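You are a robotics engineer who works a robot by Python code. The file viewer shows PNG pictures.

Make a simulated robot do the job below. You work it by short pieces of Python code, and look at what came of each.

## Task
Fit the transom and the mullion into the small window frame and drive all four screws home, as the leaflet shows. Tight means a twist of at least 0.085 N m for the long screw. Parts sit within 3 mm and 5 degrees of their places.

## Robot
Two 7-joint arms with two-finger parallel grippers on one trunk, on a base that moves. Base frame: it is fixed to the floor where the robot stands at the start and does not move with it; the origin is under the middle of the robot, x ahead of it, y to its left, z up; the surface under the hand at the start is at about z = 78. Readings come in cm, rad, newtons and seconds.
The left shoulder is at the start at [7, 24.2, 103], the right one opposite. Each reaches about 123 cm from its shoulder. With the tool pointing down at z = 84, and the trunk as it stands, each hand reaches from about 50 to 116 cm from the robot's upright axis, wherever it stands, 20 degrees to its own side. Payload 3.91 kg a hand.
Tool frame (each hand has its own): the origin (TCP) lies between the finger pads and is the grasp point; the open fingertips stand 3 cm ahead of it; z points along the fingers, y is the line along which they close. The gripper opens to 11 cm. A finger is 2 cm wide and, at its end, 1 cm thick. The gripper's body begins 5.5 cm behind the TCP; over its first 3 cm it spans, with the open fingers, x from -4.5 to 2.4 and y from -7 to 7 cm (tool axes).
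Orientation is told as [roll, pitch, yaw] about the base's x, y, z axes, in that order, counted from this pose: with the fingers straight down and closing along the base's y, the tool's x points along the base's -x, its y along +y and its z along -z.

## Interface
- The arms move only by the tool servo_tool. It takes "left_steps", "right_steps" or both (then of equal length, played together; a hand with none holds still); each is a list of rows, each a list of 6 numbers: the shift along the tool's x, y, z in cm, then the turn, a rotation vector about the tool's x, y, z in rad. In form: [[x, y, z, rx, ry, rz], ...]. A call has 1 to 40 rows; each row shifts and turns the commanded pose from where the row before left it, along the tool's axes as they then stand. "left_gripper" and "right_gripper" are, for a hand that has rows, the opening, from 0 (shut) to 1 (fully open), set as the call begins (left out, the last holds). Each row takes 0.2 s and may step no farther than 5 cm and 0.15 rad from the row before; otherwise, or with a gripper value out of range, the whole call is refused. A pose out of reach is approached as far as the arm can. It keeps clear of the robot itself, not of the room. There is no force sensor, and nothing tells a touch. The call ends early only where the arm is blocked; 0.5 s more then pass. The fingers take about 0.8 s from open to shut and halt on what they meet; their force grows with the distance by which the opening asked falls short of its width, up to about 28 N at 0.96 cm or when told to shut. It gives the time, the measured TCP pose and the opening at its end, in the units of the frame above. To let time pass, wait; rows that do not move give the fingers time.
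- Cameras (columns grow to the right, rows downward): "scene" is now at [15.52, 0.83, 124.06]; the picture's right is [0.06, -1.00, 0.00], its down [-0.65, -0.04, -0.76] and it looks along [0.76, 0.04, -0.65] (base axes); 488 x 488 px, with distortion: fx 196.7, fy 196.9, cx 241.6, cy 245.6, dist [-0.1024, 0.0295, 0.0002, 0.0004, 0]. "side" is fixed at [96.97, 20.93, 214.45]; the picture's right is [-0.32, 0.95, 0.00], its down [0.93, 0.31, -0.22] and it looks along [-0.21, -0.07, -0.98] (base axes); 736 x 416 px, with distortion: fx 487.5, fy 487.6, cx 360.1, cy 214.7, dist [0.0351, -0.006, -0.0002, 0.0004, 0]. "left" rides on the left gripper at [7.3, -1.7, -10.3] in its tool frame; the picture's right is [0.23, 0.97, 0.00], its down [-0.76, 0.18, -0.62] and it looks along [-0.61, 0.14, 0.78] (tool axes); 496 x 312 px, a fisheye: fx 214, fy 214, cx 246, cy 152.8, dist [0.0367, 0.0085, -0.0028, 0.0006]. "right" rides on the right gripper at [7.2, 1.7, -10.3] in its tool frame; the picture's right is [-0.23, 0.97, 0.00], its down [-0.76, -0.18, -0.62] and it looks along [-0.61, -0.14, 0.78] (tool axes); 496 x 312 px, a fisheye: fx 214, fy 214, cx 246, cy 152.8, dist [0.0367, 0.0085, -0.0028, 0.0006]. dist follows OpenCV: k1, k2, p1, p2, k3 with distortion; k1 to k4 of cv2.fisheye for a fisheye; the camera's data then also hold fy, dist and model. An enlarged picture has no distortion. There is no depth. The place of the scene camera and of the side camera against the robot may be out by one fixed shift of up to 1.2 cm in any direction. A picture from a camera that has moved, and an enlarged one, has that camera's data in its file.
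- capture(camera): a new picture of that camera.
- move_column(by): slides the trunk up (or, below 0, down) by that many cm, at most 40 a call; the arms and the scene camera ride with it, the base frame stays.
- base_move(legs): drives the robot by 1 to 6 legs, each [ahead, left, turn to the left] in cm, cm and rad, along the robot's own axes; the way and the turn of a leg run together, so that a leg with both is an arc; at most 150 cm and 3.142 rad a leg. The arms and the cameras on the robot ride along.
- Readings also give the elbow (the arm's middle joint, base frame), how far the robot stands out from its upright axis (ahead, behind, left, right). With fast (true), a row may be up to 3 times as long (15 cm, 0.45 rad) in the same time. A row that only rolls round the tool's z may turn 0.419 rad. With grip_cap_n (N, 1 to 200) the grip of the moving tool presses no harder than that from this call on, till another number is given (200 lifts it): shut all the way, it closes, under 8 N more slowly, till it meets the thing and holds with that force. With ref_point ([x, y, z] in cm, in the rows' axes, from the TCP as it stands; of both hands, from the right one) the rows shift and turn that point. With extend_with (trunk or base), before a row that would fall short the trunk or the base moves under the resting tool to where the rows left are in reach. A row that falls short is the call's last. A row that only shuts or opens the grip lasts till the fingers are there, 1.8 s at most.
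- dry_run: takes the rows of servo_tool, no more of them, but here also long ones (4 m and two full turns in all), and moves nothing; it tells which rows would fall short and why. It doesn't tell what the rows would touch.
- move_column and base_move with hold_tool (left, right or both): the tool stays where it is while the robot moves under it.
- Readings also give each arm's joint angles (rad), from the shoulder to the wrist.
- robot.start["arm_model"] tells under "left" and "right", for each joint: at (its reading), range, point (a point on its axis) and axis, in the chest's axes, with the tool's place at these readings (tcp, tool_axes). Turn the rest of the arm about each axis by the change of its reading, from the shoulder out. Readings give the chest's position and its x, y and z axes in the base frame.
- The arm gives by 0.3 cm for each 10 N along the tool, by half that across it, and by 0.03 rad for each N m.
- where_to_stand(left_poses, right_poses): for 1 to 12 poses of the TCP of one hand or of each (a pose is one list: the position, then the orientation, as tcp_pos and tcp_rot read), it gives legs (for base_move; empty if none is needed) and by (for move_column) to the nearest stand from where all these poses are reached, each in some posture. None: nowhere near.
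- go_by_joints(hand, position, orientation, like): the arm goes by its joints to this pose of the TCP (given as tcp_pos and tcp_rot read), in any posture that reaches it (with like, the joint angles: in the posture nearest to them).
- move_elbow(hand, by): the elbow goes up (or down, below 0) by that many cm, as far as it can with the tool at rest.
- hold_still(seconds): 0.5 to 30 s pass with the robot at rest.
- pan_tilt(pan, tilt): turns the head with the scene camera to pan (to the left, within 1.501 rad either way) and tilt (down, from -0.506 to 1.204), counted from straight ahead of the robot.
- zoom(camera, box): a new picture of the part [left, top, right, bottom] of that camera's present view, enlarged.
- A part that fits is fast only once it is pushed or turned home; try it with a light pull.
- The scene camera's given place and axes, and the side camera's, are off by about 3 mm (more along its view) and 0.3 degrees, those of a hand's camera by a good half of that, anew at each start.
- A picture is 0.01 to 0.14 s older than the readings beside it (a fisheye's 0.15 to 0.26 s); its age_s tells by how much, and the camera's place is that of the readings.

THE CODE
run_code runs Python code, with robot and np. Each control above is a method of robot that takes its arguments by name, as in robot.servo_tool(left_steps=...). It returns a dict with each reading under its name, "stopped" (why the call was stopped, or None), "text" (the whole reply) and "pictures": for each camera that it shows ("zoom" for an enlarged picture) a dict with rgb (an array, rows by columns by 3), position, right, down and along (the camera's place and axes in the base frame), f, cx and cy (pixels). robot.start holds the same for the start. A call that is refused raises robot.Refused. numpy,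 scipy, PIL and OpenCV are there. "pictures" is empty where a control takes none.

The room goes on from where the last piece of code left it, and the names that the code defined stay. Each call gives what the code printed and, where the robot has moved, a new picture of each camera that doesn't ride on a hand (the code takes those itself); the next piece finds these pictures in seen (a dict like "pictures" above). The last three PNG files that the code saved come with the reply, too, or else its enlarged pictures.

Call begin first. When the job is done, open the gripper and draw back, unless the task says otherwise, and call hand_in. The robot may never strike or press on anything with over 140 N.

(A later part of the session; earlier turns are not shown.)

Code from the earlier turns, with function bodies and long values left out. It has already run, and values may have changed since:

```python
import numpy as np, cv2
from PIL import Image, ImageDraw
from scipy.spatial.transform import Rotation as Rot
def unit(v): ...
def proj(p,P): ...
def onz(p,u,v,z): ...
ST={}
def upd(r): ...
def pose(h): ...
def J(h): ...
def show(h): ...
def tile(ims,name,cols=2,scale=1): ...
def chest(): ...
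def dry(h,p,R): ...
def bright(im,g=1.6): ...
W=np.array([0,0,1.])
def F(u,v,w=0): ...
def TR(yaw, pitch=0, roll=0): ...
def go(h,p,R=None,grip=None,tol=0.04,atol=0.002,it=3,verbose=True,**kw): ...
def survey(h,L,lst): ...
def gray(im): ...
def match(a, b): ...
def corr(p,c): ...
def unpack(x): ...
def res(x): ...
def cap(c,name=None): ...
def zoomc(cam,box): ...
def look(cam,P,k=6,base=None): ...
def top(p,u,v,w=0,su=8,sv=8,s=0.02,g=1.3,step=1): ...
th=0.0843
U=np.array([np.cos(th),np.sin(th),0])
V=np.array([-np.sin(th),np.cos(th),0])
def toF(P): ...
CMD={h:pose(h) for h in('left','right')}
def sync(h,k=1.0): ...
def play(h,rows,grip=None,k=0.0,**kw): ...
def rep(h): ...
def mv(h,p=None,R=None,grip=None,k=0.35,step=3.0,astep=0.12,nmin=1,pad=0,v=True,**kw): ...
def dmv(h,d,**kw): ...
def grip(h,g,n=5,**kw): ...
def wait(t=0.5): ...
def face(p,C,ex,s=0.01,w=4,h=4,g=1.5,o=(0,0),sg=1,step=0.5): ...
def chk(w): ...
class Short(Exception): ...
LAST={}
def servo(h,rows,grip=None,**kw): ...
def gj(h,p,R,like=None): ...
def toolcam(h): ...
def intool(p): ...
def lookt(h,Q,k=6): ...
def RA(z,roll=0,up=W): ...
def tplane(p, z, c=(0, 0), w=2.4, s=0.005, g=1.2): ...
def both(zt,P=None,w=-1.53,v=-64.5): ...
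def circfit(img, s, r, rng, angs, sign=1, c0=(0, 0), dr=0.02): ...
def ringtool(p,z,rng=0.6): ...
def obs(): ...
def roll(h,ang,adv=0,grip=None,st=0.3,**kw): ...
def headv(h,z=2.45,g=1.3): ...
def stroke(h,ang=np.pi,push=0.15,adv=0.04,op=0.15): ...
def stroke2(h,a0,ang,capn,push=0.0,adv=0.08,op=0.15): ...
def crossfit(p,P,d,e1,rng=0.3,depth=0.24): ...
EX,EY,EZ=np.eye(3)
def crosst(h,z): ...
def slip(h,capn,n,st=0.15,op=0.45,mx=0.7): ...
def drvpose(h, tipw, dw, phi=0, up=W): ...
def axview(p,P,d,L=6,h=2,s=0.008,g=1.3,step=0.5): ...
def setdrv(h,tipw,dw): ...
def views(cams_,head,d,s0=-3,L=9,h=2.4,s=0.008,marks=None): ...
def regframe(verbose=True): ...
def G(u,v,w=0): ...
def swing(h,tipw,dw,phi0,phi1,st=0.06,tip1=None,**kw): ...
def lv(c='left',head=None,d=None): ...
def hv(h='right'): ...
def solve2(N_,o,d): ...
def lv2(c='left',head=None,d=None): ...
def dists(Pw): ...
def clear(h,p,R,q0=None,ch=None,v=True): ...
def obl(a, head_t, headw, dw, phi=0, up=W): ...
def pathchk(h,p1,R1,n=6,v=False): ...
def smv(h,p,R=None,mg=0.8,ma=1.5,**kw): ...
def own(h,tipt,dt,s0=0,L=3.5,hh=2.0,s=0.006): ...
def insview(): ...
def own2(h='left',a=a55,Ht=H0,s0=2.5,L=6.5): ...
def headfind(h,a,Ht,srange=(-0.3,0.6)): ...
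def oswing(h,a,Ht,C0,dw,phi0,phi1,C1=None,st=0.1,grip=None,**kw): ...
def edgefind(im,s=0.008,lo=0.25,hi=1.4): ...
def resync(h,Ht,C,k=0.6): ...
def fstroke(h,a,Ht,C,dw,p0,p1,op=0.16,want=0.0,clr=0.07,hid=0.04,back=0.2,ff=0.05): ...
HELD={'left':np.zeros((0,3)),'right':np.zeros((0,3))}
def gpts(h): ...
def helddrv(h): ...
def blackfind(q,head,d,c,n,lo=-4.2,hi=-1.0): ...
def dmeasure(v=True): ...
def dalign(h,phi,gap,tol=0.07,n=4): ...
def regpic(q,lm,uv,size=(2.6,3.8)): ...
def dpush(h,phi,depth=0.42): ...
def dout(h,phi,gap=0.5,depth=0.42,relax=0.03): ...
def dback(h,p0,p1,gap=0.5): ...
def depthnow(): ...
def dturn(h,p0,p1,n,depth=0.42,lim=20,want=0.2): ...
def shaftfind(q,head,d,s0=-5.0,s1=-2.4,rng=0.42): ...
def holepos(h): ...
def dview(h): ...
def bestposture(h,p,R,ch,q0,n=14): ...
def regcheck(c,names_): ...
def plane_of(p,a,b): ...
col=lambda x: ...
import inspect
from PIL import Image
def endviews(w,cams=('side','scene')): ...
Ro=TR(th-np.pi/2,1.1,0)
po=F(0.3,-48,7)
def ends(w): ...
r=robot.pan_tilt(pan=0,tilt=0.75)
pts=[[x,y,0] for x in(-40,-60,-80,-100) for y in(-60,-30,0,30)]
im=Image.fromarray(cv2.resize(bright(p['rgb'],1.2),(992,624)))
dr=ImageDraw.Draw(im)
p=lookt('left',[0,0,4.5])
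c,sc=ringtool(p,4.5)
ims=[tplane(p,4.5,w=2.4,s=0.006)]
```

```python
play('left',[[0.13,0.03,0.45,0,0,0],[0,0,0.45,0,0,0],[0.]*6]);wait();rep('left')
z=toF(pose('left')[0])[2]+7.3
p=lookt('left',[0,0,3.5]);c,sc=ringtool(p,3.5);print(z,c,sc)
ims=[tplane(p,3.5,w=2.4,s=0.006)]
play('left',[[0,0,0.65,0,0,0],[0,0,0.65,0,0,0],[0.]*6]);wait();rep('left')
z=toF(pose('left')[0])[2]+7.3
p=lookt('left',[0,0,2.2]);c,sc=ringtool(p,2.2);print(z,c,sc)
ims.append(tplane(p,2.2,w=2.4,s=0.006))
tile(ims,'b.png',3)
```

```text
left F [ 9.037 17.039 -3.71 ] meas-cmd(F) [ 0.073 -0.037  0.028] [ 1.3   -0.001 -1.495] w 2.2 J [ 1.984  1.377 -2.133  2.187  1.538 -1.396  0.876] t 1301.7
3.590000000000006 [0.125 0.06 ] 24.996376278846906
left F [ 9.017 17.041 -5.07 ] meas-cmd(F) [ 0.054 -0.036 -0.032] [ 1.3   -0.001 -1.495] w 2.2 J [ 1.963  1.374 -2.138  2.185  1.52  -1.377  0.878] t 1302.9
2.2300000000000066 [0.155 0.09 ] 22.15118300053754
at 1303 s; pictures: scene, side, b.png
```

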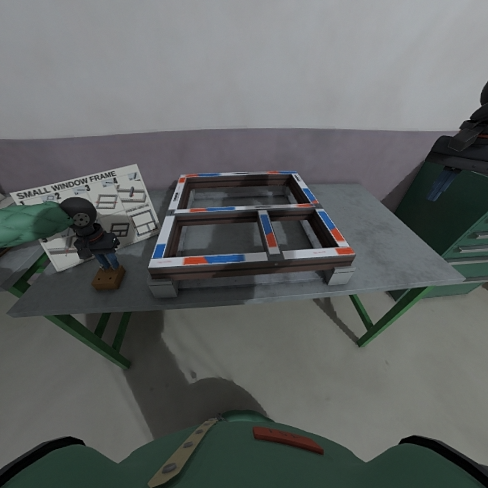

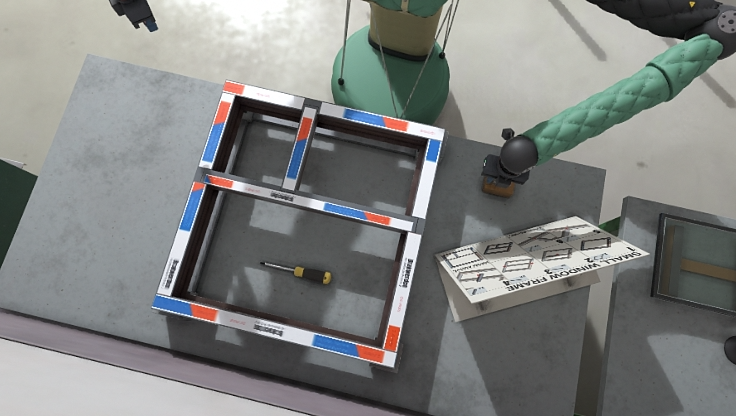

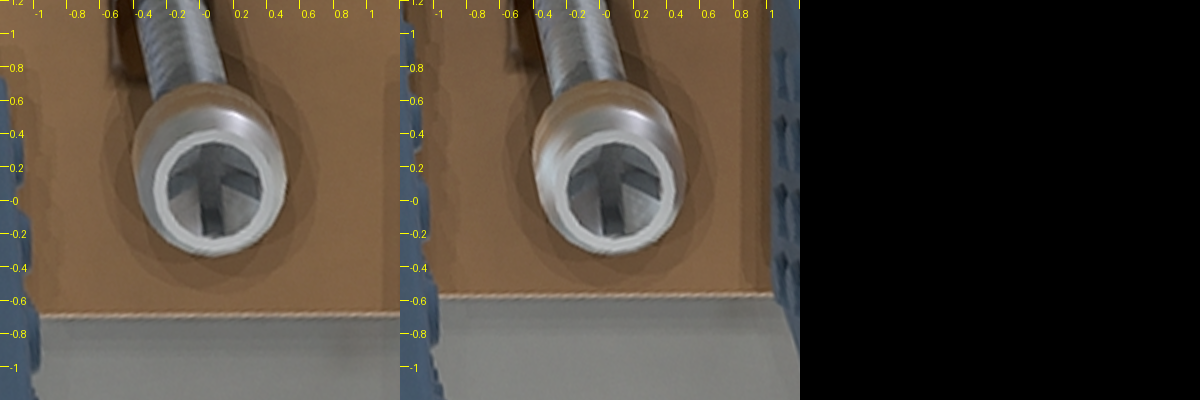

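```python
play('left',[[0.06,0.06,0,0,0,0],[0.]*6]);wait()
grip('left',0,6)
p=lookt('left',[0,0,2.2]);ims=[tplane(p,2.2,w=2.4,s=0.006)]
dmv('left',(0,0,3.6),step=0.5)
dmv('left',(0,0,8),step=2,pad=1)
p=lookt('left',[0,0,2.2]);ims.append(tplane(p,2.2,w=2.4,s=0.006))
print(crosst('left',2.2)[:3])
im,n=own('left',np.array([0,0,2.2]),EZ,2.5,6.5,1.8,0.008);print(n)
tile(ims,'b.png',2);Image.fromarray(im).save('c.png')
ims,N_=views(['scene'],CMD['left'][0]+CMD['left'][1]@np.array([0,0,2.2]),CMD['left'][1][:,2],2.5,6.5,2.4);tile(ims,'d.png',1)
```

```text
left width 0.8
left F [ 8.935 17.018 -1.54 ] meas-cmd(F) [ 0.031 -0.119 -0.102] [ 1.3   -0.001 -1.495] w 0.8 J [ 1.998  1.384 -2.103  2.19   1.564 -1.435  0.869] t 1307.7
left F [ 8.864 17.004  6.5  ] meas-cmd(F) [-0.04  -0.133 -0.062] [ 1.3   -0.001 -1.495] w 0.8 J [ 2.068  1.389 -2.012  2.19   1.663 -1.559  0.864] t 1309.0
(array([0.058, 0.   ]), np.float64(-1.0), np.float32(0.15386957))
[ 0.219  0.976 -0.   ]
scene n [ 0.662 -0.75  -0.001] cam [-37.231 -23.607  42.256]
at 1309 s; pictures: scene, side, b.png, c.png, d.png
```

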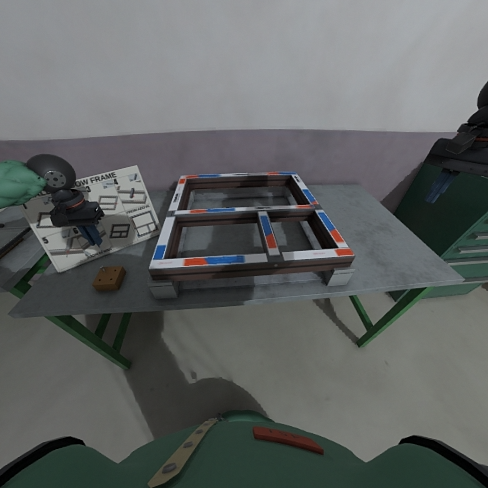

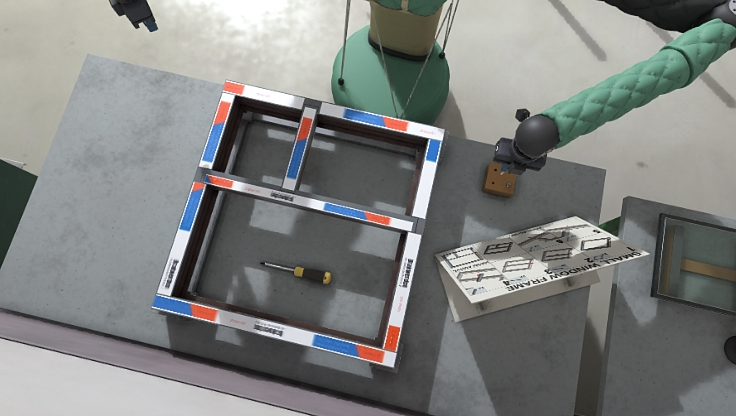

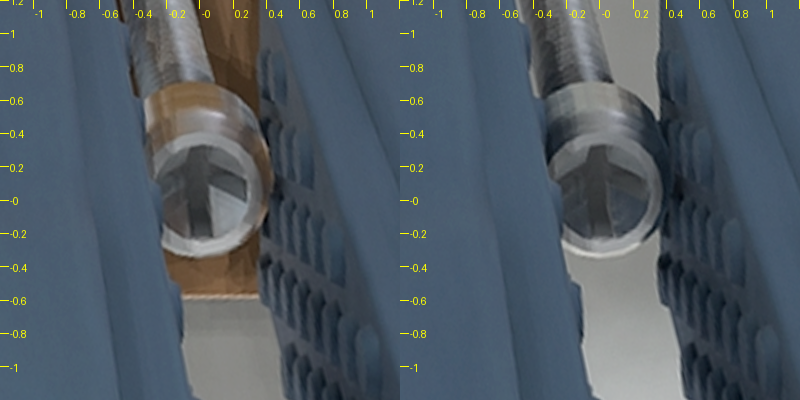

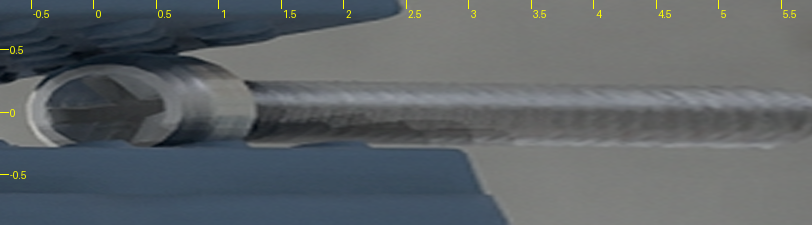

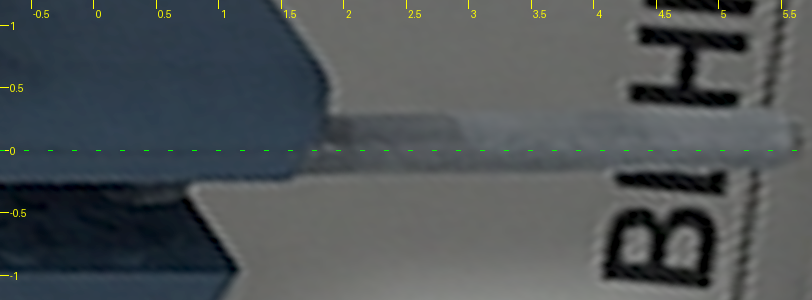

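```python
HF=G(0,-37,-1.55)
c0,Rc=chest()
Rin=RA(U)
print(np.round(Rin,2), HF)
for dx,dy,dz in [(-25,-10,0),(-30,-10,0),(-35,-10,0),(-35,-20,0),(-40,-20,0),(-35,-10,-9),(-35,-25,-9),(-40,0,-9)]:
    ch=(c0+np.array([dx,dy,dz]),Rc);q=J('left')
    print(dx,dy,dz)
    p0,R0=CMD['left'];p0=p0+np.array([dx,dy,dz]);p1=HF-U*12
    rv=Rot.from_matrix(R0.T@Rin).as_rotvec()
    for t in np.linspace(0,1,8)[1:]:
        q,e,g,a=clear('left',p0+(p1-p0)*t,R0@Rot.from_rotvec(rv*t).as_matrix(),q,ch,v=False)
    print('  ',np.round(q,2),round(e,2))
    q,e,g,a=clear('left',HF-U*3,Rin,q,ch,v=False);print('  ',np.round(q,2),round(e,2),round(g,1),round(a,1))
```

```text
[[ 0.    0.08  1.  ]
 [ 0.   -1.    0.08]
 [ 1.    0.    0.  ]] [43.711 -9.95  89.47 ]
-25 -10 0
   [ 2.01 -0.02 -2.54  2.19  0.35 -1.86 -0.46] 0.0
   [ 1.98  0.06 -2.54  2.04  0.26 -1.7  -0.56] 0.0 8.0 15.6
-30 -10 0
   [ 2.    0.02 -2.54  2.1   0.3  -1.77 -0.52] 0.0
   [ 1.97  0.08 -2.54  1.94  0.23 -1.61 -0.59] 0.0 8.0 15.6
-35 -10 0
   [ 1.98  0.05 -2.54  2.01  0.27 -1.68 -0.56] 0.0
   [ 1.95  0.08 -2.54  1.83  0.22 -1.52 -0.61] 0.0 8.0 15.6
-35 -20 0
   [ 1.95  0.3  -2.54  2.1   0.05 -1.67 -0.66] 0.0
   [ 1.93  0.3  -2.54  1.91  0.04 -1.49 -0.67] 0.0 8.0 15.6
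-40 -20 0
   [ 1.94  0.29 -2.54  1.99  0.05 -1.57 -0.66] 0.0
   [ 1.92  0.28 -2.54  1.79  0.05 -1.4  -0.67] 0.0 8.0 15.6
-35 -10 -9
   [ 2.17  0.03 -2.54  2.07  0.38 -1.59 -0.54] 0.0
   [ 2.11  0.08 -2.54  1.89  0.31 -1.44 -0.62] 0.0 8.0 15.6
-35 -25 -9
   [ 2.11  0.44 -2.54  2.19  0.06 -1.56 -0.73] 0.0
   [ 2.08  0.42 -2.53  2.    0.05 -1.4  -0.73] 0.0 8.0 15.6
-40 0 -9
   [ 2.11 -0.08 -2.45  1.85  0.46 -1.52 -0.64] 0.0
   [ 2.06 -0.07 -2.49  1.66  0.42 -1.36 -0.68] 0.0 8.0 15.6
at 1309 s; pictures: none, as the robot has not moved
```

```python
r=robot.base_move(legs=[[-35,-10,0]]);upd(r);print(r['stopped'],r['robot x, y, heading'])
wait();sync('left');sync('right')
HELD['left']=np.array([[0,0,5.],[0,0,7.7]]);HELD.pop('right',None)
smv('left',HF-U*14+V*20+W*6,Rot.from_matrix([CMD['left'][1],Rin]).mean().as_matrix())
smv('left',HF-U*12,Rin)
zr=unit(V*0.9+U*0.33-W*0.2);Ro=RA(zr);po=F(-9,-53,1)
print(dry('right',po,Ro));pathchk('right',po,Ro,v=True)
```

```text
None [-44.68, -9.3, 0.008]
path: ik 0.00 hand 10.0 arm 22.1
left F [-16.215 -18.029   4.49 ] meas-cmd(F) [-2.314 -0.938  0.04 ] [-43.149  56.516 -37.463] w 0.8 J [ 1.763  1.119 -1.941  2.199  1.15  -0.354  2.632] t 1315.9
path: ik 5.54 hand 4.2 arm 22.8
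NOT MOVED left hand would fall short: row 1 (row 1: the arm would meet the robot's body; short by 3.9 cm and 0.297 rad; another posture of the arm reaches the last pose; with extend_with the robot looks for a place from which the rows are in reach)
Traceback (most recent call last):
  File "code138", line 5, in <module>
    smv('left',HF-U*12,Rin)
    ~~~^^^^^^^^^^^^^^^^^^^^
  File "code72", line 11, in smv
    if g<mg or a<ma or t!='every row is in reach': print('NOT MOVED',t);raise Short()
                                                                        ^^^^^^^^^^^^^
Short
at 1316 s; pictures: scene, side
```

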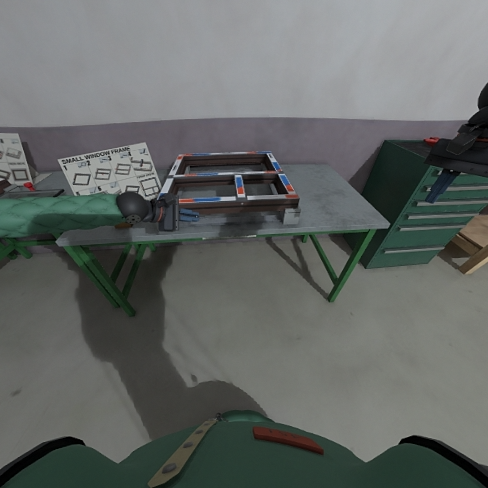

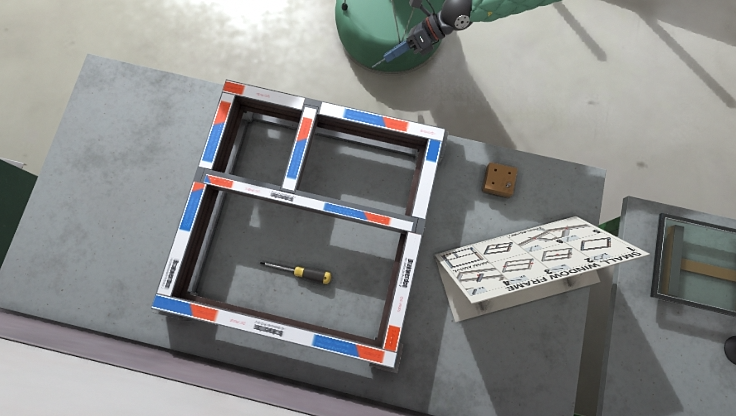

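```python
wait();rep('left');sync('left')
p,R=CMD['left'];print(np.round(np.array([U,V,W])@R,2))
Rup=RA(R[:,2]);rv=Rot.from_matrix(R.T@Rup).as_rotvec();print(rv)
for t in(0.5,1.0): clear('left',p,R@Rot.from_rotvec(rv*t).as_matrix())
```

```text
left F [-16.214 -18.019   4.5  ] meas-cmd(F) [-1.503 -0.6    0.036] [-28.047  36.735 -24.351] w 0.8 J [ 1.763  1.119 -1.941  2.199  1.152 -0.354  2.632] t 1316.4
[[-0.45 -0.77  0.46]
 [-0.69 -0.03 -0.73]
 [ 0.57 -0.64 -0.51]]
[-0.    -0.    -0.845]
q [ 1.414  1.137 -1.543  2.18   1.238 -0.495  2.972] e0.00 hand front 12.7 arm front 23.2
q [ 2.211  0.911 -2.536  2.171  2.832  0.097  2.041] e0.82 hand front 12.7 arm front 22.7
at 1316 s; pictures: scene, side
```

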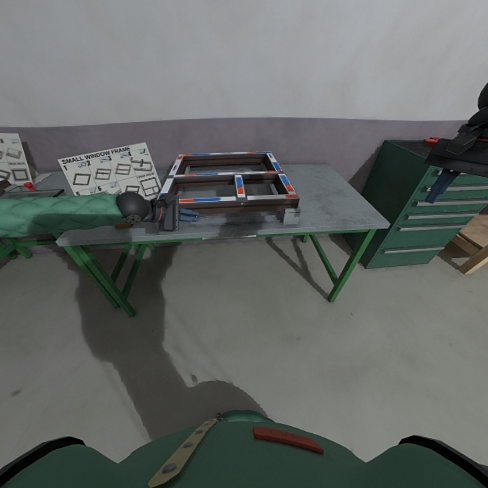

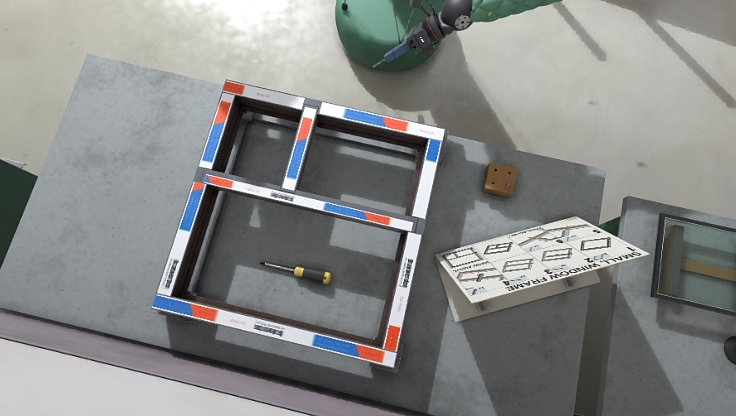

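```python
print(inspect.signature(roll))
roll('left',3.0,st=0.3);wait();rep('left')
p,R=CMD['left']
ax=np.cross(R[:,2],U);R2=Rot.from_rotvec(unit(ax)*np.arccos(R[:,2]@U)).as_matrix()@R
print(np.round(np.array([U,V,W])@R2,2),Rot.from_matrix(R2.T@Rin).as_rotvec())
pathchk('left',HF-U*18+W*3,R2,v=True);print(dry('left',HF-U*18+W*3,R2))
```

```text
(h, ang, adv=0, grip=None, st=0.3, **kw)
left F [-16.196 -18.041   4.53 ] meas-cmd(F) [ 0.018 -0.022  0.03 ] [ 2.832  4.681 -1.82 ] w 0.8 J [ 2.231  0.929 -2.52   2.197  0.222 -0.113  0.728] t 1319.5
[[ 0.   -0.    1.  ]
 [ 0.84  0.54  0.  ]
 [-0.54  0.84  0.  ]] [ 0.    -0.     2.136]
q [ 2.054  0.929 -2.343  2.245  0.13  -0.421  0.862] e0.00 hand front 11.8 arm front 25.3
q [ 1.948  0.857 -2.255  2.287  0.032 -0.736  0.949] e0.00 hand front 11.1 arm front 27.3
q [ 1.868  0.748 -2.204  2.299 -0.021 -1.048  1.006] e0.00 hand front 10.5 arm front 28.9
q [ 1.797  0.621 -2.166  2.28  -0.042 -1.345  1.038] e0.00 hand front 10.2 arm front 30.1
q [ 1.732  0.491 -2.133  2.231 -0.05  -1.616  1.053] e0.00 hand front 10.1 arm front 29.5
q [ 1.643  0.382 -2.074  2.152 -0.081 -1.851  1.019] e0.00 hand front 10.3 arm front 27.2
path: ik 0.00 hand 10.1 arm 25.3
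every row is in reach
at 1320 s; pictures: scene, side
```

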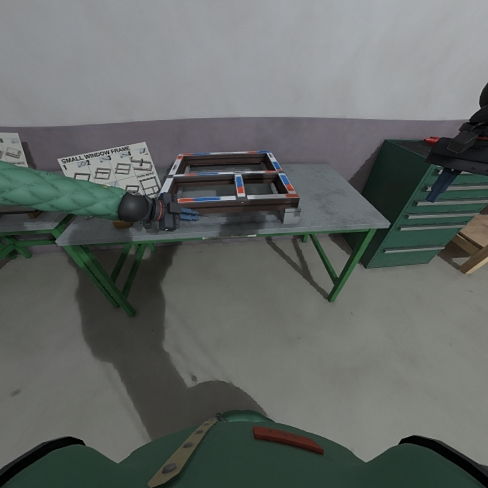

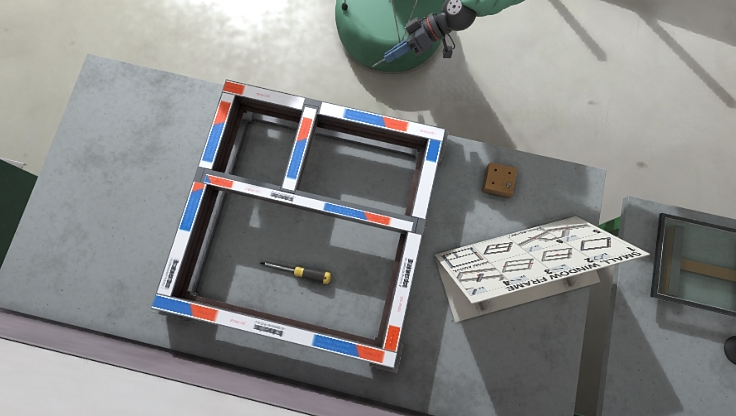

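```python
smv('left',HF-U*18+W*3,R2)
smv('left',HF-U*15+W*1,Rin)
smv('left',HF-U*11,Rin,pad=1)
zr=unit(V*0.9+U*0.33-W*0.2);Ro=RA(zr);po=F(-9,-53,1)
print(dry('right',po,Ro));pathchk('right',po,Ro,v=True)
```

```text
path: ik 0.00 hand 10.1 arm 25.3
left F [-18.485 -36.694   0.42 ] meas-cmd(F) [-0.583  0.396 -1.03 ] [-45.366 -56.077 -41.63 ] w 0.8 J [ 1.583  0.415 -2.056  2.176 -0.227 -1.857  0.923] t 1322.1
path: ik 0.00 hand 7.2 arm 26.7
left F [-15.089 -37.001  -0.99 ] meas-cmd(F) [-0.187  0.089 -0.44 ] [-30.274 -39.257 -29.243] w 0.8 J [ 1.716  0.33  -2.208  2.103 -0.086 -1.822 -1.038] t 1326.8
path: ik 0.00 hand 3.2 arm 22.6
left F [-11.249 -36.925  -1.5  ] meas-cmd(F) [-0.347  0.166  0.05 ] [-21.744 -29.68  -17.837] w 0.8 J [ 1.71   0.339 -2.203  2.025 -0.08  -1.742 -1.045] t 1327.8
every row is in reach
Traceback (most recent call last):
  File "code141", line 5, in <module>
    print(dry('right',po,Ro));pathchk('right',po,Ro,v=True)
                              ~~~~~~~^^^^^^^^^^^^^^^^^^^^^^
  File "code72", line 5, in pathchk
    q,e,g,a=clear(h,p0+(p1-p0)*t,Ra@Rot.from_rotvec(rv*t).as_matrix(),q,v=v);m.append((e,g,a))
            ~~~~~^^^^^^^^^^^^^^^^^^^^^^^^^^^^^^^^^^^^^^^^^^^^^^^^^^^^^^^^^^^
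  File "code88", line 3, in gpts
    def gpts(h): return np.vstack([_g0(h),HELD[h]])
                                          ~~~~^^^
KeyError: 'right'
at 1328 s; pictures: scene, side
```

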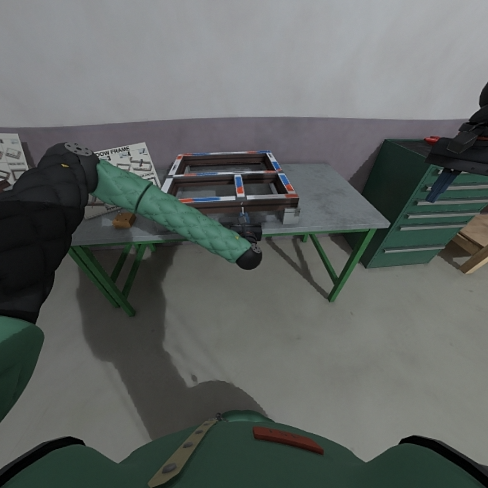

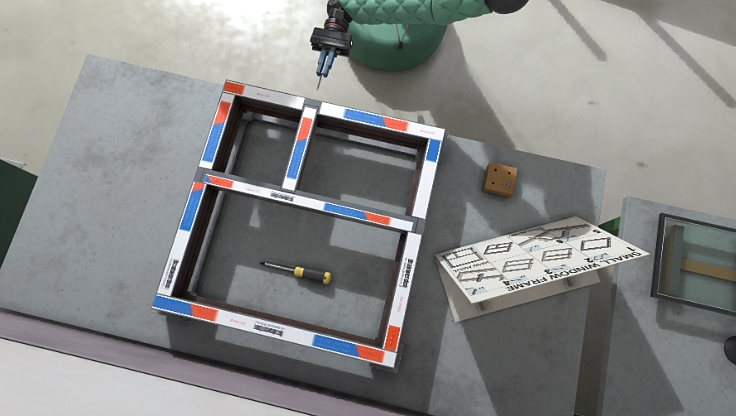

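```python
HELD['right']=np.zeros((0,3))
print(ST.get('text'))
print({k:v for k,v in ST.items() if 'row' in k or 'reach' in k})
sync('left');wait();rep('left')
```

```text
None
{'right hand out of reach, approached as far as the arm can': 'row 4 (row 4: the arm would meet the other arm; short by 0.3 cm and 0.0 rad)', 'left hand out of reach, approached as far as the arm can': 'row 1', 'stopped in row 1 (left hand)': 'the arm was blocked; the commanded pose is now the measured one'}
left F [-11.229 -36.926  -1.54 ] meas-cmd(F) [ 0.02  -0.002 -0.04 ] [0.062 0.123 0.005] w 0.8 J [ 1.71   0.339 -2.204  2.025 -0.08  -1.742 -1.045] t 1328.3
at 1328 s; pictures: scene, side
```

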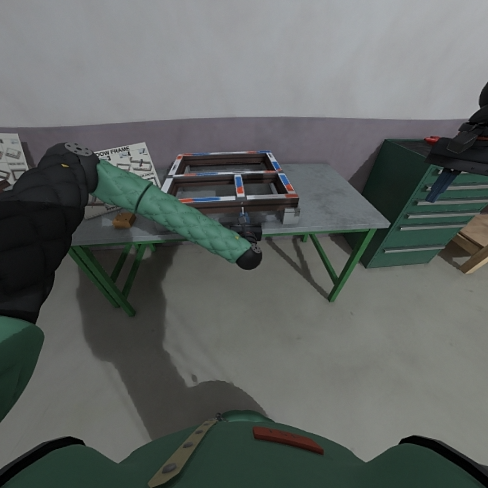

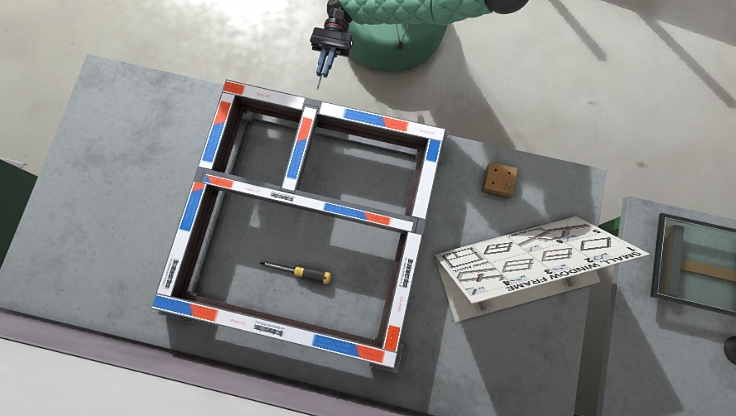

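```python
print(LAST['r']['text'][:600])
mv('left',HF-U*11,Rin,pad=1)
smv('right',F(-14,-66,12),Ro)
smv('right',po,Ro)
sync('right')
pr=cap('right');pl=cap('left')
tile([cv2.resize(bright(pr,1.2),(744,468)),cv2.resize(bright(pl,1.2),(744,468))],'b.png',2)
```

```text
clock: 1327.8
left_tcp_pos: [32.39, -10.74, 89.52]
left_tcp_rot: [-2.02, 1.502, 1.19]
left_grip_width: 0.8
left_joint angles: [1.71, 0.339, -2.203, 2.025, -0.08, -1.742, -1.045]
left_elbow: [13.92, 29.56, 117.25]
right_tcp_pos: [12.2, -57.46, 112.96]
right_tcp_rot: [-0.001, -0.003, -0.808]
right_grip_width: 0.0
right_joint angles: [-0.016, 2.313, 0.0, 2.115, -0.923, 1.192, -1.904]
right_elbow: [-33.26, -73.69, 148.58]
left joints allow a turn about the tool's z of: [2.269, -5.585]
trunk travel left (down, up): [-56.7, 37.3]
robot x, y, heading: [-44.64, -9.29, 0.008]
stands out: [80.4, 27.0, 4
left F [-10.785 -37.144  -1.84 ] meas-cmd(F) [ 0.116 -0.054 -0.29 ] [6.255 2.771 1.523] w 0.8 J [ 1.712  0.333 -2.192  2.018 -0.033 -1.735 -1.075] t 1329.1
path: ik 0.00 hand 17.9 arm 27.5
right F [-12.824 -68.153  11.83 ] meas-cmd(F) [ 1.176 -2.153 -0.17 ] [-29.509 -79.268 -62.492] w 0.0 J [-0.962  2.011  0.703  1.847  0.309  0.634 -1.909] t 1332.7
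path: ik 0.00 hand 4.6 arm 12.7
right F [ -7.755 -54.601   1.04 ] meas-cmd(F) [ 1.245 -1.601  0.04 ] [-21.853 -48.783 -50.526] w 0.0 J [-1.15   2.325  0.665  1.792  0.866  0.588 -2.417] t 1335.2
at 1335 s; pictures: scene, side, b.png
```

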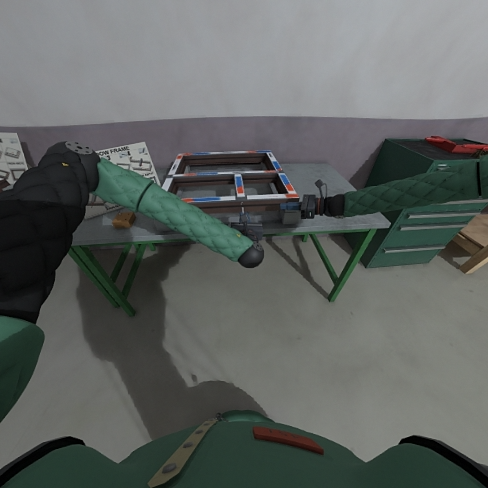

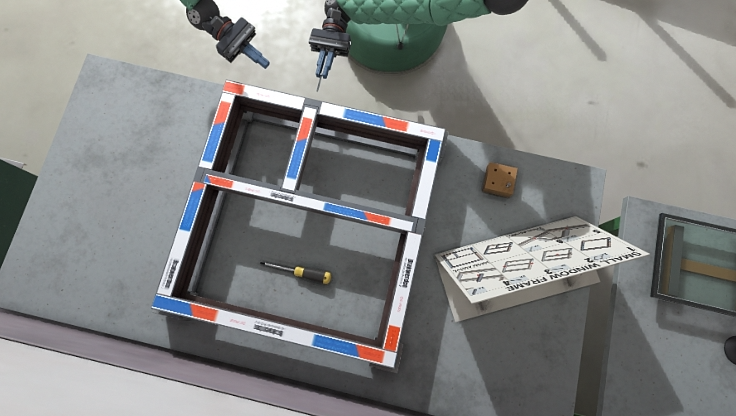

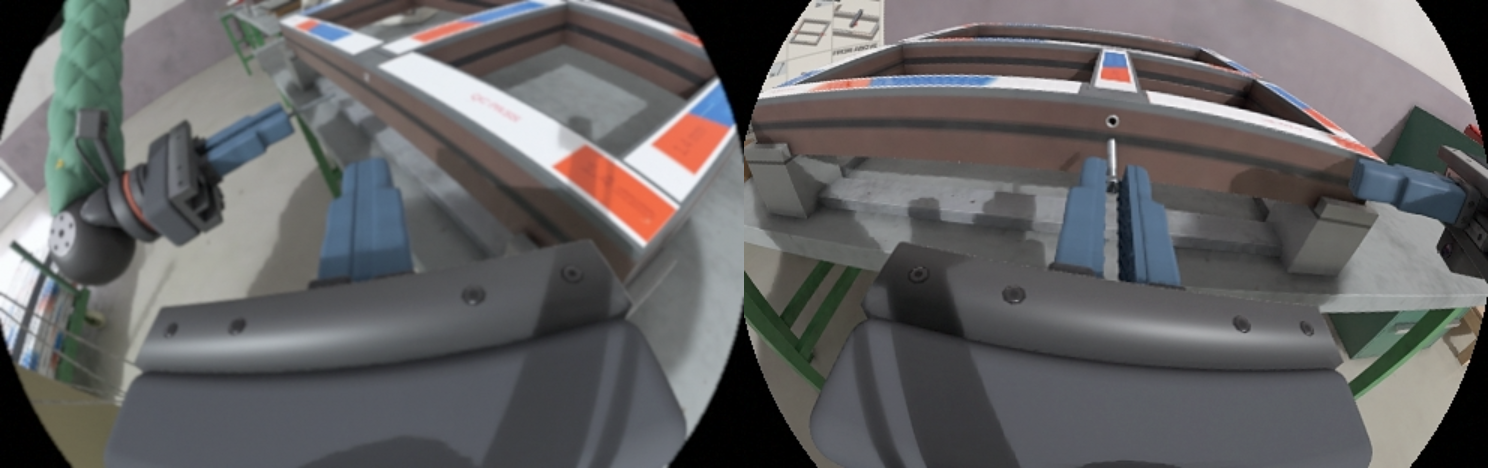

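```python
import dis,types
def gl(code):
    s=set(i.argval for i in dis.get_instructions(code) if i.opname=='LOAD_GLOBAL')
    for c_ in code.co_consts:
        if isinstance(c_,types.CodeType): s|=gl(c_)
    return s
dep={}
for k_,f_ in list(globals().items()):
    if isinstance(f_,types.FunctionType) and f_.__code__.co_filename.startswith('code'):
        for g_ in gl(f_.__code__):
            if g_ in globals() and not callable(globals()[g_]) and not isinstance(globals()[g_],types.ModuleType): dep.setdefault(g_,[]).append(k_)
for k_,v_ in dep.items(): print(k_,v_[:7])
print(R0)
```

```text
robot ['servo', 'survey', 'gj']
LAST ['servo', 'views']
CC ['cap', 'zoomc', 'toolcam']
SZ ['look']
V ['F', 'top', 'toF', 'axview', 'views', 'regframe', 'lv']
U ['F', 'top', 'toF', 'axview', 'views', 'regframe', 'lv']
W ['F', 'toF', 'face', 'views', 'dmeasure']
O ['F', 'toF']
LM ['collect', 'res', 'regframe']
CAL ['collect', 'res', 'toolcam']
ST ['go', 'stroke', 'stroke2', 'slip', 'fstroke', 'dturn']
names ['unpack', 'res']
good ['res']
nk ['res']
kc ['res']
cams ['res']
CMD ['gj', 'slip', 'setdrv', 'swing', 'pathchk', 'smv', 'oswing']
TC ['intool']
EX ['crosst']
EZ ['crosst', 'drvpose', 'obl']
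DT ['drvpose', 'setdrv', 'helddrv', 'dalign']
FS ['regframe', 'G']
LMW ['regframe', 'regcheck']
CALC ['regframe', 'regpic', 'regcheck']
HEAD ['lv', 'lv2']
HELD ['gpts', 'helddrv']
d55 ['insview']
HL ['insview']
H0 ['insview']
EY ['helddrv']
SITE ['dmeasure', 'dalign', 'dview', 'dturn', 'dpush', 'dout', 'dback']
BT ['dview', 'holepos']
g ['col']
[[-0.997 -0.083 -0.   ]
 [-0.083  0.997  0.001]
 [-0.     0.001 -1.   ]]
at 1335 s; pictures: none, as the robot has not moved
```

```python
dep={}
for k_,f_ in list(globals().items()):
    if isinstance(f_,types.FunctionType) and f_.__globals__ is globals() and not f_.__code__.co_filename.startswith('code'):
        for g_ in gl(f_.__code__):
            if g_ in globals() and not callable(globals()[g_]) and not isinstance(globals()[g_],types.ModuleType): dep.setdefault(g_,[]).append(k_)
for k_,v_ in dep.items(): print(k_,v_[:9])
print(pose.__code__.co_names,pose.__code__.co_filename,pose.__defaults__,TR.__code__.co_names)
print(np.round(TR(0),3))
```

```text
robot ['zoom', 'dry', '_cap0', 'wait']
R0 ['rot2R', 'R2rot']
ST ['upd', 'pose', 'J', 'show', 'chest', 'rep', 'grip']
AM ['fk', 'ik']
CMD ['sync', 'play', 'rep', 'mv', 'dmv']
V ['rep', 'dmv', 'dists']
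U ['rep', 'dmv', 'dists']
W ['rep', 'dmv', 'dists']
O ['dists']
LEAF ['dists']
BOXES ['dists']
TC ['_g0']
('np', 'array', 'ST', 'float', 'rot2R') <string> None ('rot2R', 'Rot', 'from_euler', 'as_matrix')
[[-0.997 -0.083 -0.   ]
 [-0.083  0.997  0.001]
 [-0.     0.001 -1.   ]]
at 1335 s; pictures: none, as the robot has not moved
```

```python
R0=np.diag([-1.,1.,-1.])
wait();sync('left');sync('right')
print(Rot.from_matrix(CMD['left'][1].T@Rin).as_rotvec())
mv('left',HF-U*11,Rin,pad=1)
zr=unit(V*0.95+U*0.2-W*0.12);Ro=RA(zr)
smv('right',F(-10,-52,0.5),Ro)
wait();sync('right')
ims,N_=views(['left','right','side'],HF,U,-2.5,8,2.4,0.008)
tile(ims,'b.png',1)
q_=look('left',HF,6);Image.fromarray(face(q_,HF,-V,0.006,3,3.6,1.4,(0,0))).save('c.png')
```

```text
[-0.001  0.003 -0.091]
left F [-10.821 -37.091  -1.41 ] meas-cmd(F) [ 0.08 -0.    0.14] [ 0.736 -1.639  1.107] w 0.8 J [ 1.693  0.349 -2.162  2.025 -0.056 -1.744 -1.018] t 1336.6
path: ik 0.00 hand 4.1 arm 11.0
right F [ -9.861 -51.975   0.28 ] meas-cmd(F) [ 0.139  0.025 -0.22 ] [-1.138 -1.529  4.099] w 0.0 J [-1.147  2.419  0.579  1.749  0.846  0.85  -2.47 ] t 1337.4
left n [ 0.     0.979 -0.205] cam [-21.264 -35.495   6.069]
right n [0.    0.395 0.919] cam [-10.188 -61.434   8.925]
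side n [ 0.     0.978 -0.208] cam [ 55.744 -10.379 123.904]
at 1338 s; pictures: scene, side, b.png, c.png
```

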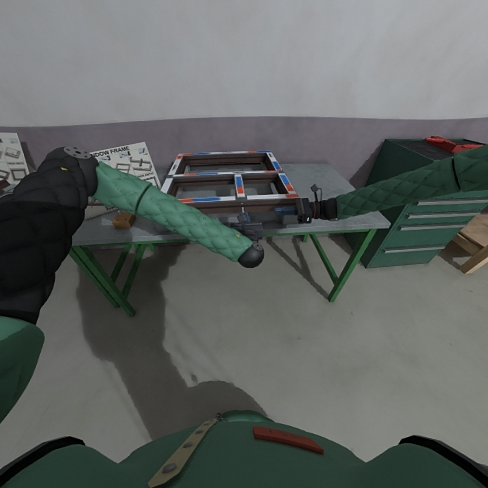

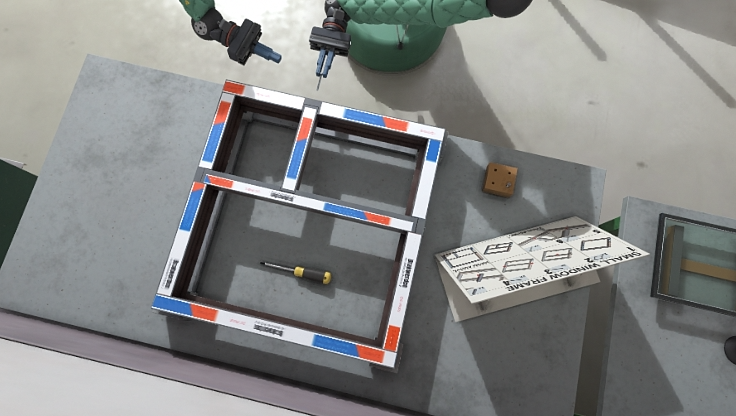

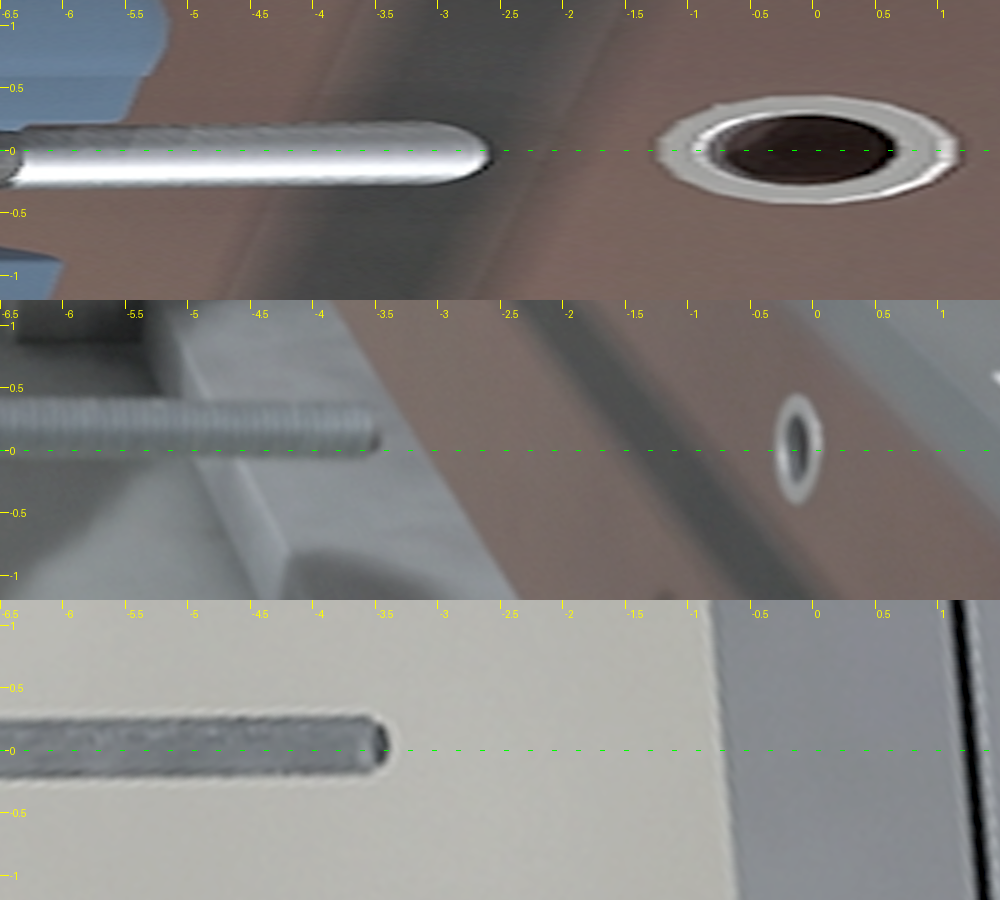

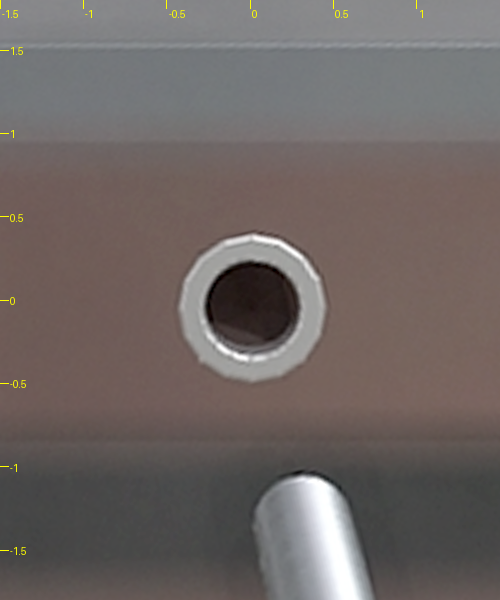

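```python
e_=solve2(N_[:2],[-0.01,0.15],U);print(np.array([U,V,W])@e_)
mv('left',CMD['left'][0]-e_+U*2.8,k=0,step=0.7,pad=1);wait()
ims,N_=views(['left','right','side'],HF,U,-1.5,6,1.8,0.006)
tile(ims,'b.png',1)
```

```text
[-0.     0.022  0.154]
left F [ -7.948 -37.063  -1.62 ] meas-cmd(F) [0.125 0.05  0.035] [ 0.749 -0.914  0.72 ] w 0.8 J [ 1.689  0.353 -2.159  1.969 -0.059 -1.686 -1.021] t 1339.2
left n [ 0.     0.982 -0.189] cam [-18.184 -35.615   6.129]
right n [-0.     0.395  0.919] cam [-10.201 -61.473   8.925]
side n [ 0.     0.978 -0.208] cam [ 55.744 -10.379 123.904]
at 1340 s; pictures: scene, side, b.png
```

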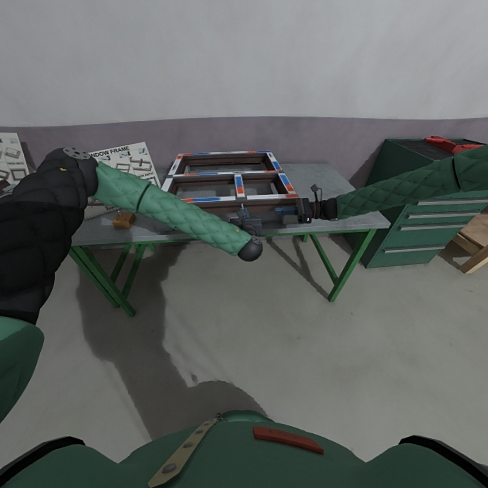

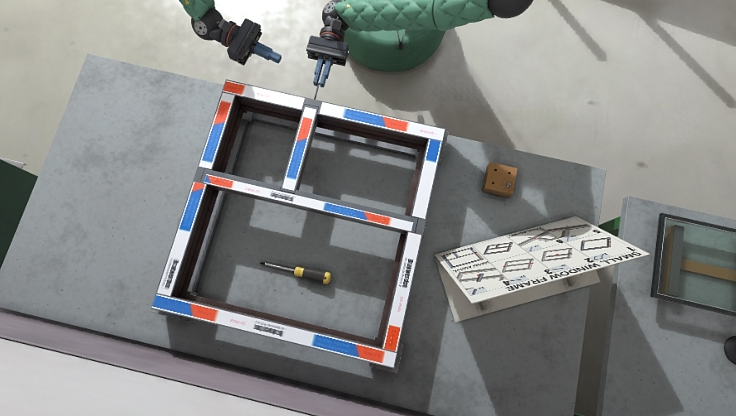

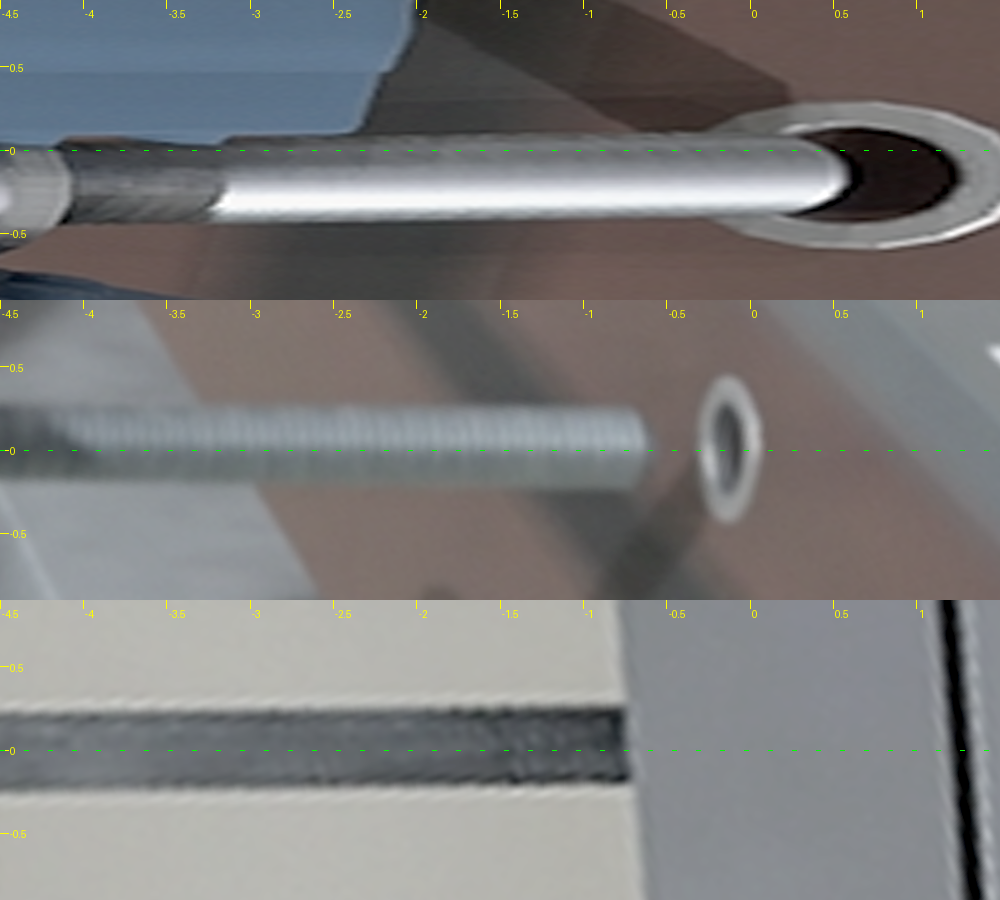

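```python
dmv('left',(1.2,0,0),step=0.2,pad=1);wait()
ims1,_=views(['right'],HF,U,-2.5,6,1.8,0.006)
dmv('left',(2.4,0,0),step=0.3,pad=1);wait();rep('left')
ims,N_=views(['left','right'],HF,U,-1.5,6,1.8,0.006)
tile(ims1+ims,'b.png',1)
print(crosst('left',2.2)[:3])
```

```text
left F [ -6.886 -37.072  -1.6  ] meas-cmd(F) [-0.012  0.04   0.055] [ 1.193 -1.817  0.72 ] w 0.8 J [ 1.698  0.351 -2.162  1.95  -0.052 -1.663 -1.016] t 1341.5
right n [-0.     0.395  0.919] cam [-10.201 -61.473   8.925]
left F [ -4.572 -37.127  -1.52 ] meas-cmd(F) [-0.099 -0.015  0.135] [ 0.638 -0.983  0.72 ] w 0.8 J [ 1.695  0.353 -2.157  1.901 -0.052 -1.616 -1.018] t 1343.9
left F [ -4.603 -37.135  -1.52 ] meas-cmd(F) [-0.129 -0.022  0.135] [ 1.199 -1.813  2.72 ] w 0.8 J [ 1.695  0.353 -2.157  1.901 -0.052 -1.616 -1.018] t 1344.4
left n [ 0.     0.977 -0.215] cam [-14.855 -35.424   6.009]
right n [0.    0.395 0.919] cam [-10.201 -61.473   8.925]
(array([0.05 , 0.016]), np.float64(0.0), np.float32(0.13230577))
at 1344 s; pictures: scene, side, b.png
```

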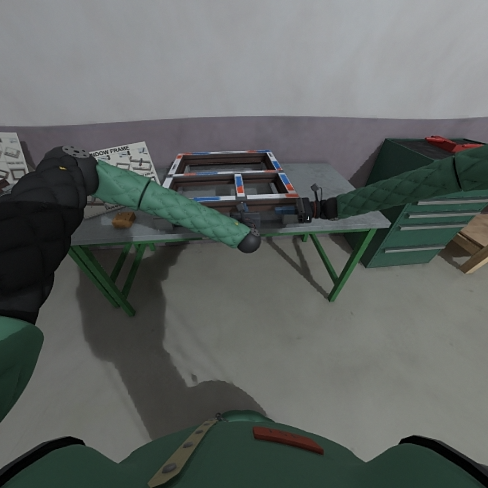

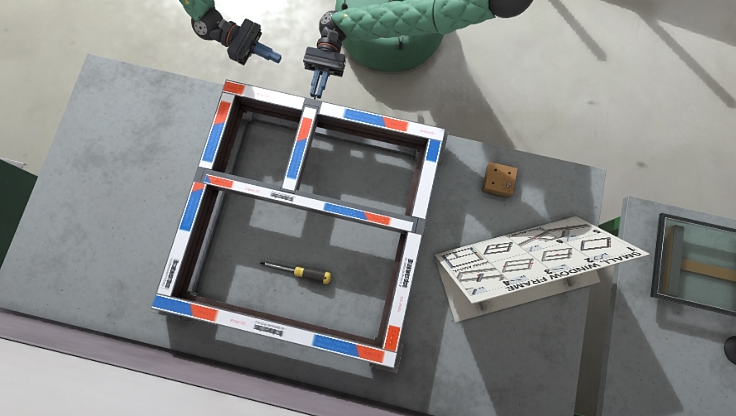

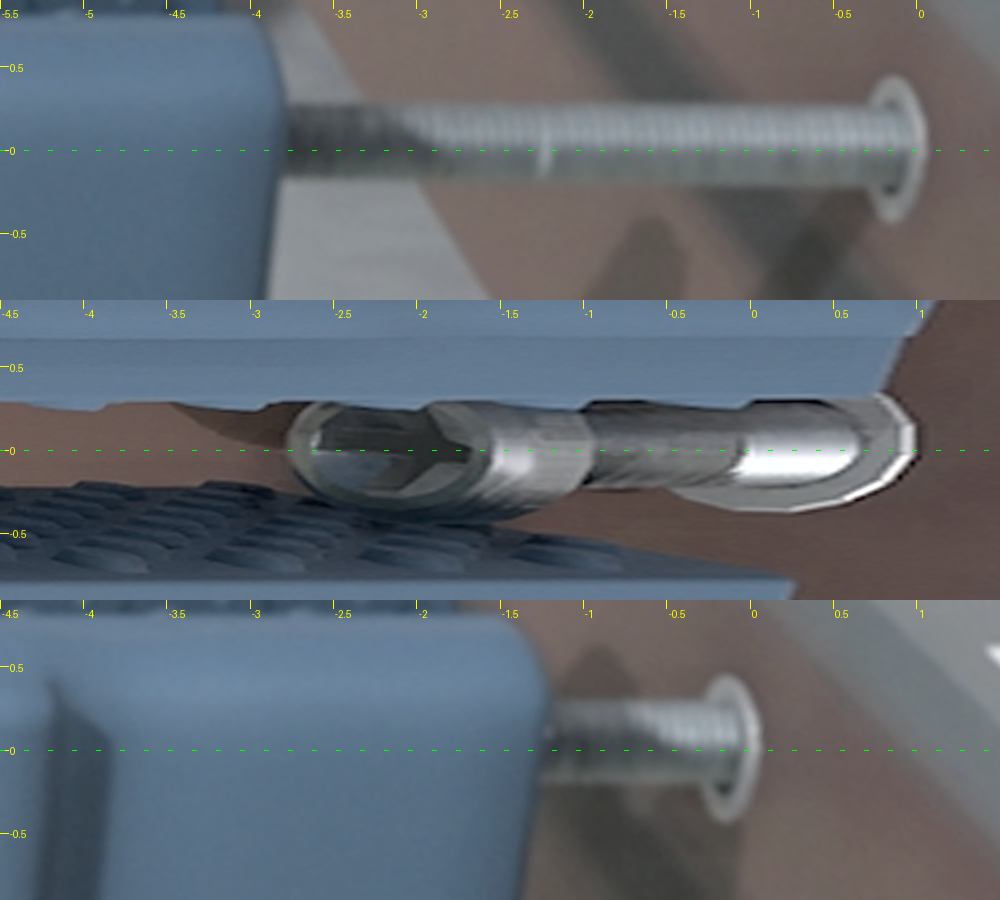

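```python
dmv('left',(0.9,0,0),step=0.15,pad=1);wait()
print(crosst('left',2.2)[:3])
dmv('left',(0.4,0,0),step=0.1,pad=1);wait();rep('left')
print(crosst('left',2.2)[:3])
ims,N_=views(['left','right'],HF,U,-1.0,4,1.8,0.006)
tile(ims,'b.png',1)
```

```text
left F [ -3.583 -37.06   -1.5  ] meas-cmd(F) [-0.009  0.052  0.155] [ 0.912 -1.966  1.72 ] w 0.8 J [ 1.703  0.347 -2.166  1.883 -0.045 -1.597 -1.009] t 1345.9
(array([0.058, 0.016]), np.float64(0.0), np.float32(0.12771267))
left F [ -3.177 -37.004  -1.53 ] meas-cmd(F) [-0.003  0.108  0.125] [ 1.632 -1.487  0.72 ] w 0.8 J [ 1.703  0.347 -2.164  1.876 -0.045 -1.59  -1.009] t 1347.5
left F [ -3.167 -37.005  -1.54 ] meas-cmd(F) [0.007 0.108 0.115] [ 1.499 -1.602  3.72 ] w 0.8 J [ 1.703  0.347 -2.164  1.876 -0.045 -1.59  -1.009] t 1348.0
(array([0.05 , 0.016]), np.float64(0.0), np.float32(0.13028896))
left n [ 0.     0.976 -0.217] cam [-13.601 -35.419   5.979]
right n [-0.     0.395  0.919] cam [-10.201 -61.473   8.925]
at 1348 s; pictures: scene, side, b.png
```

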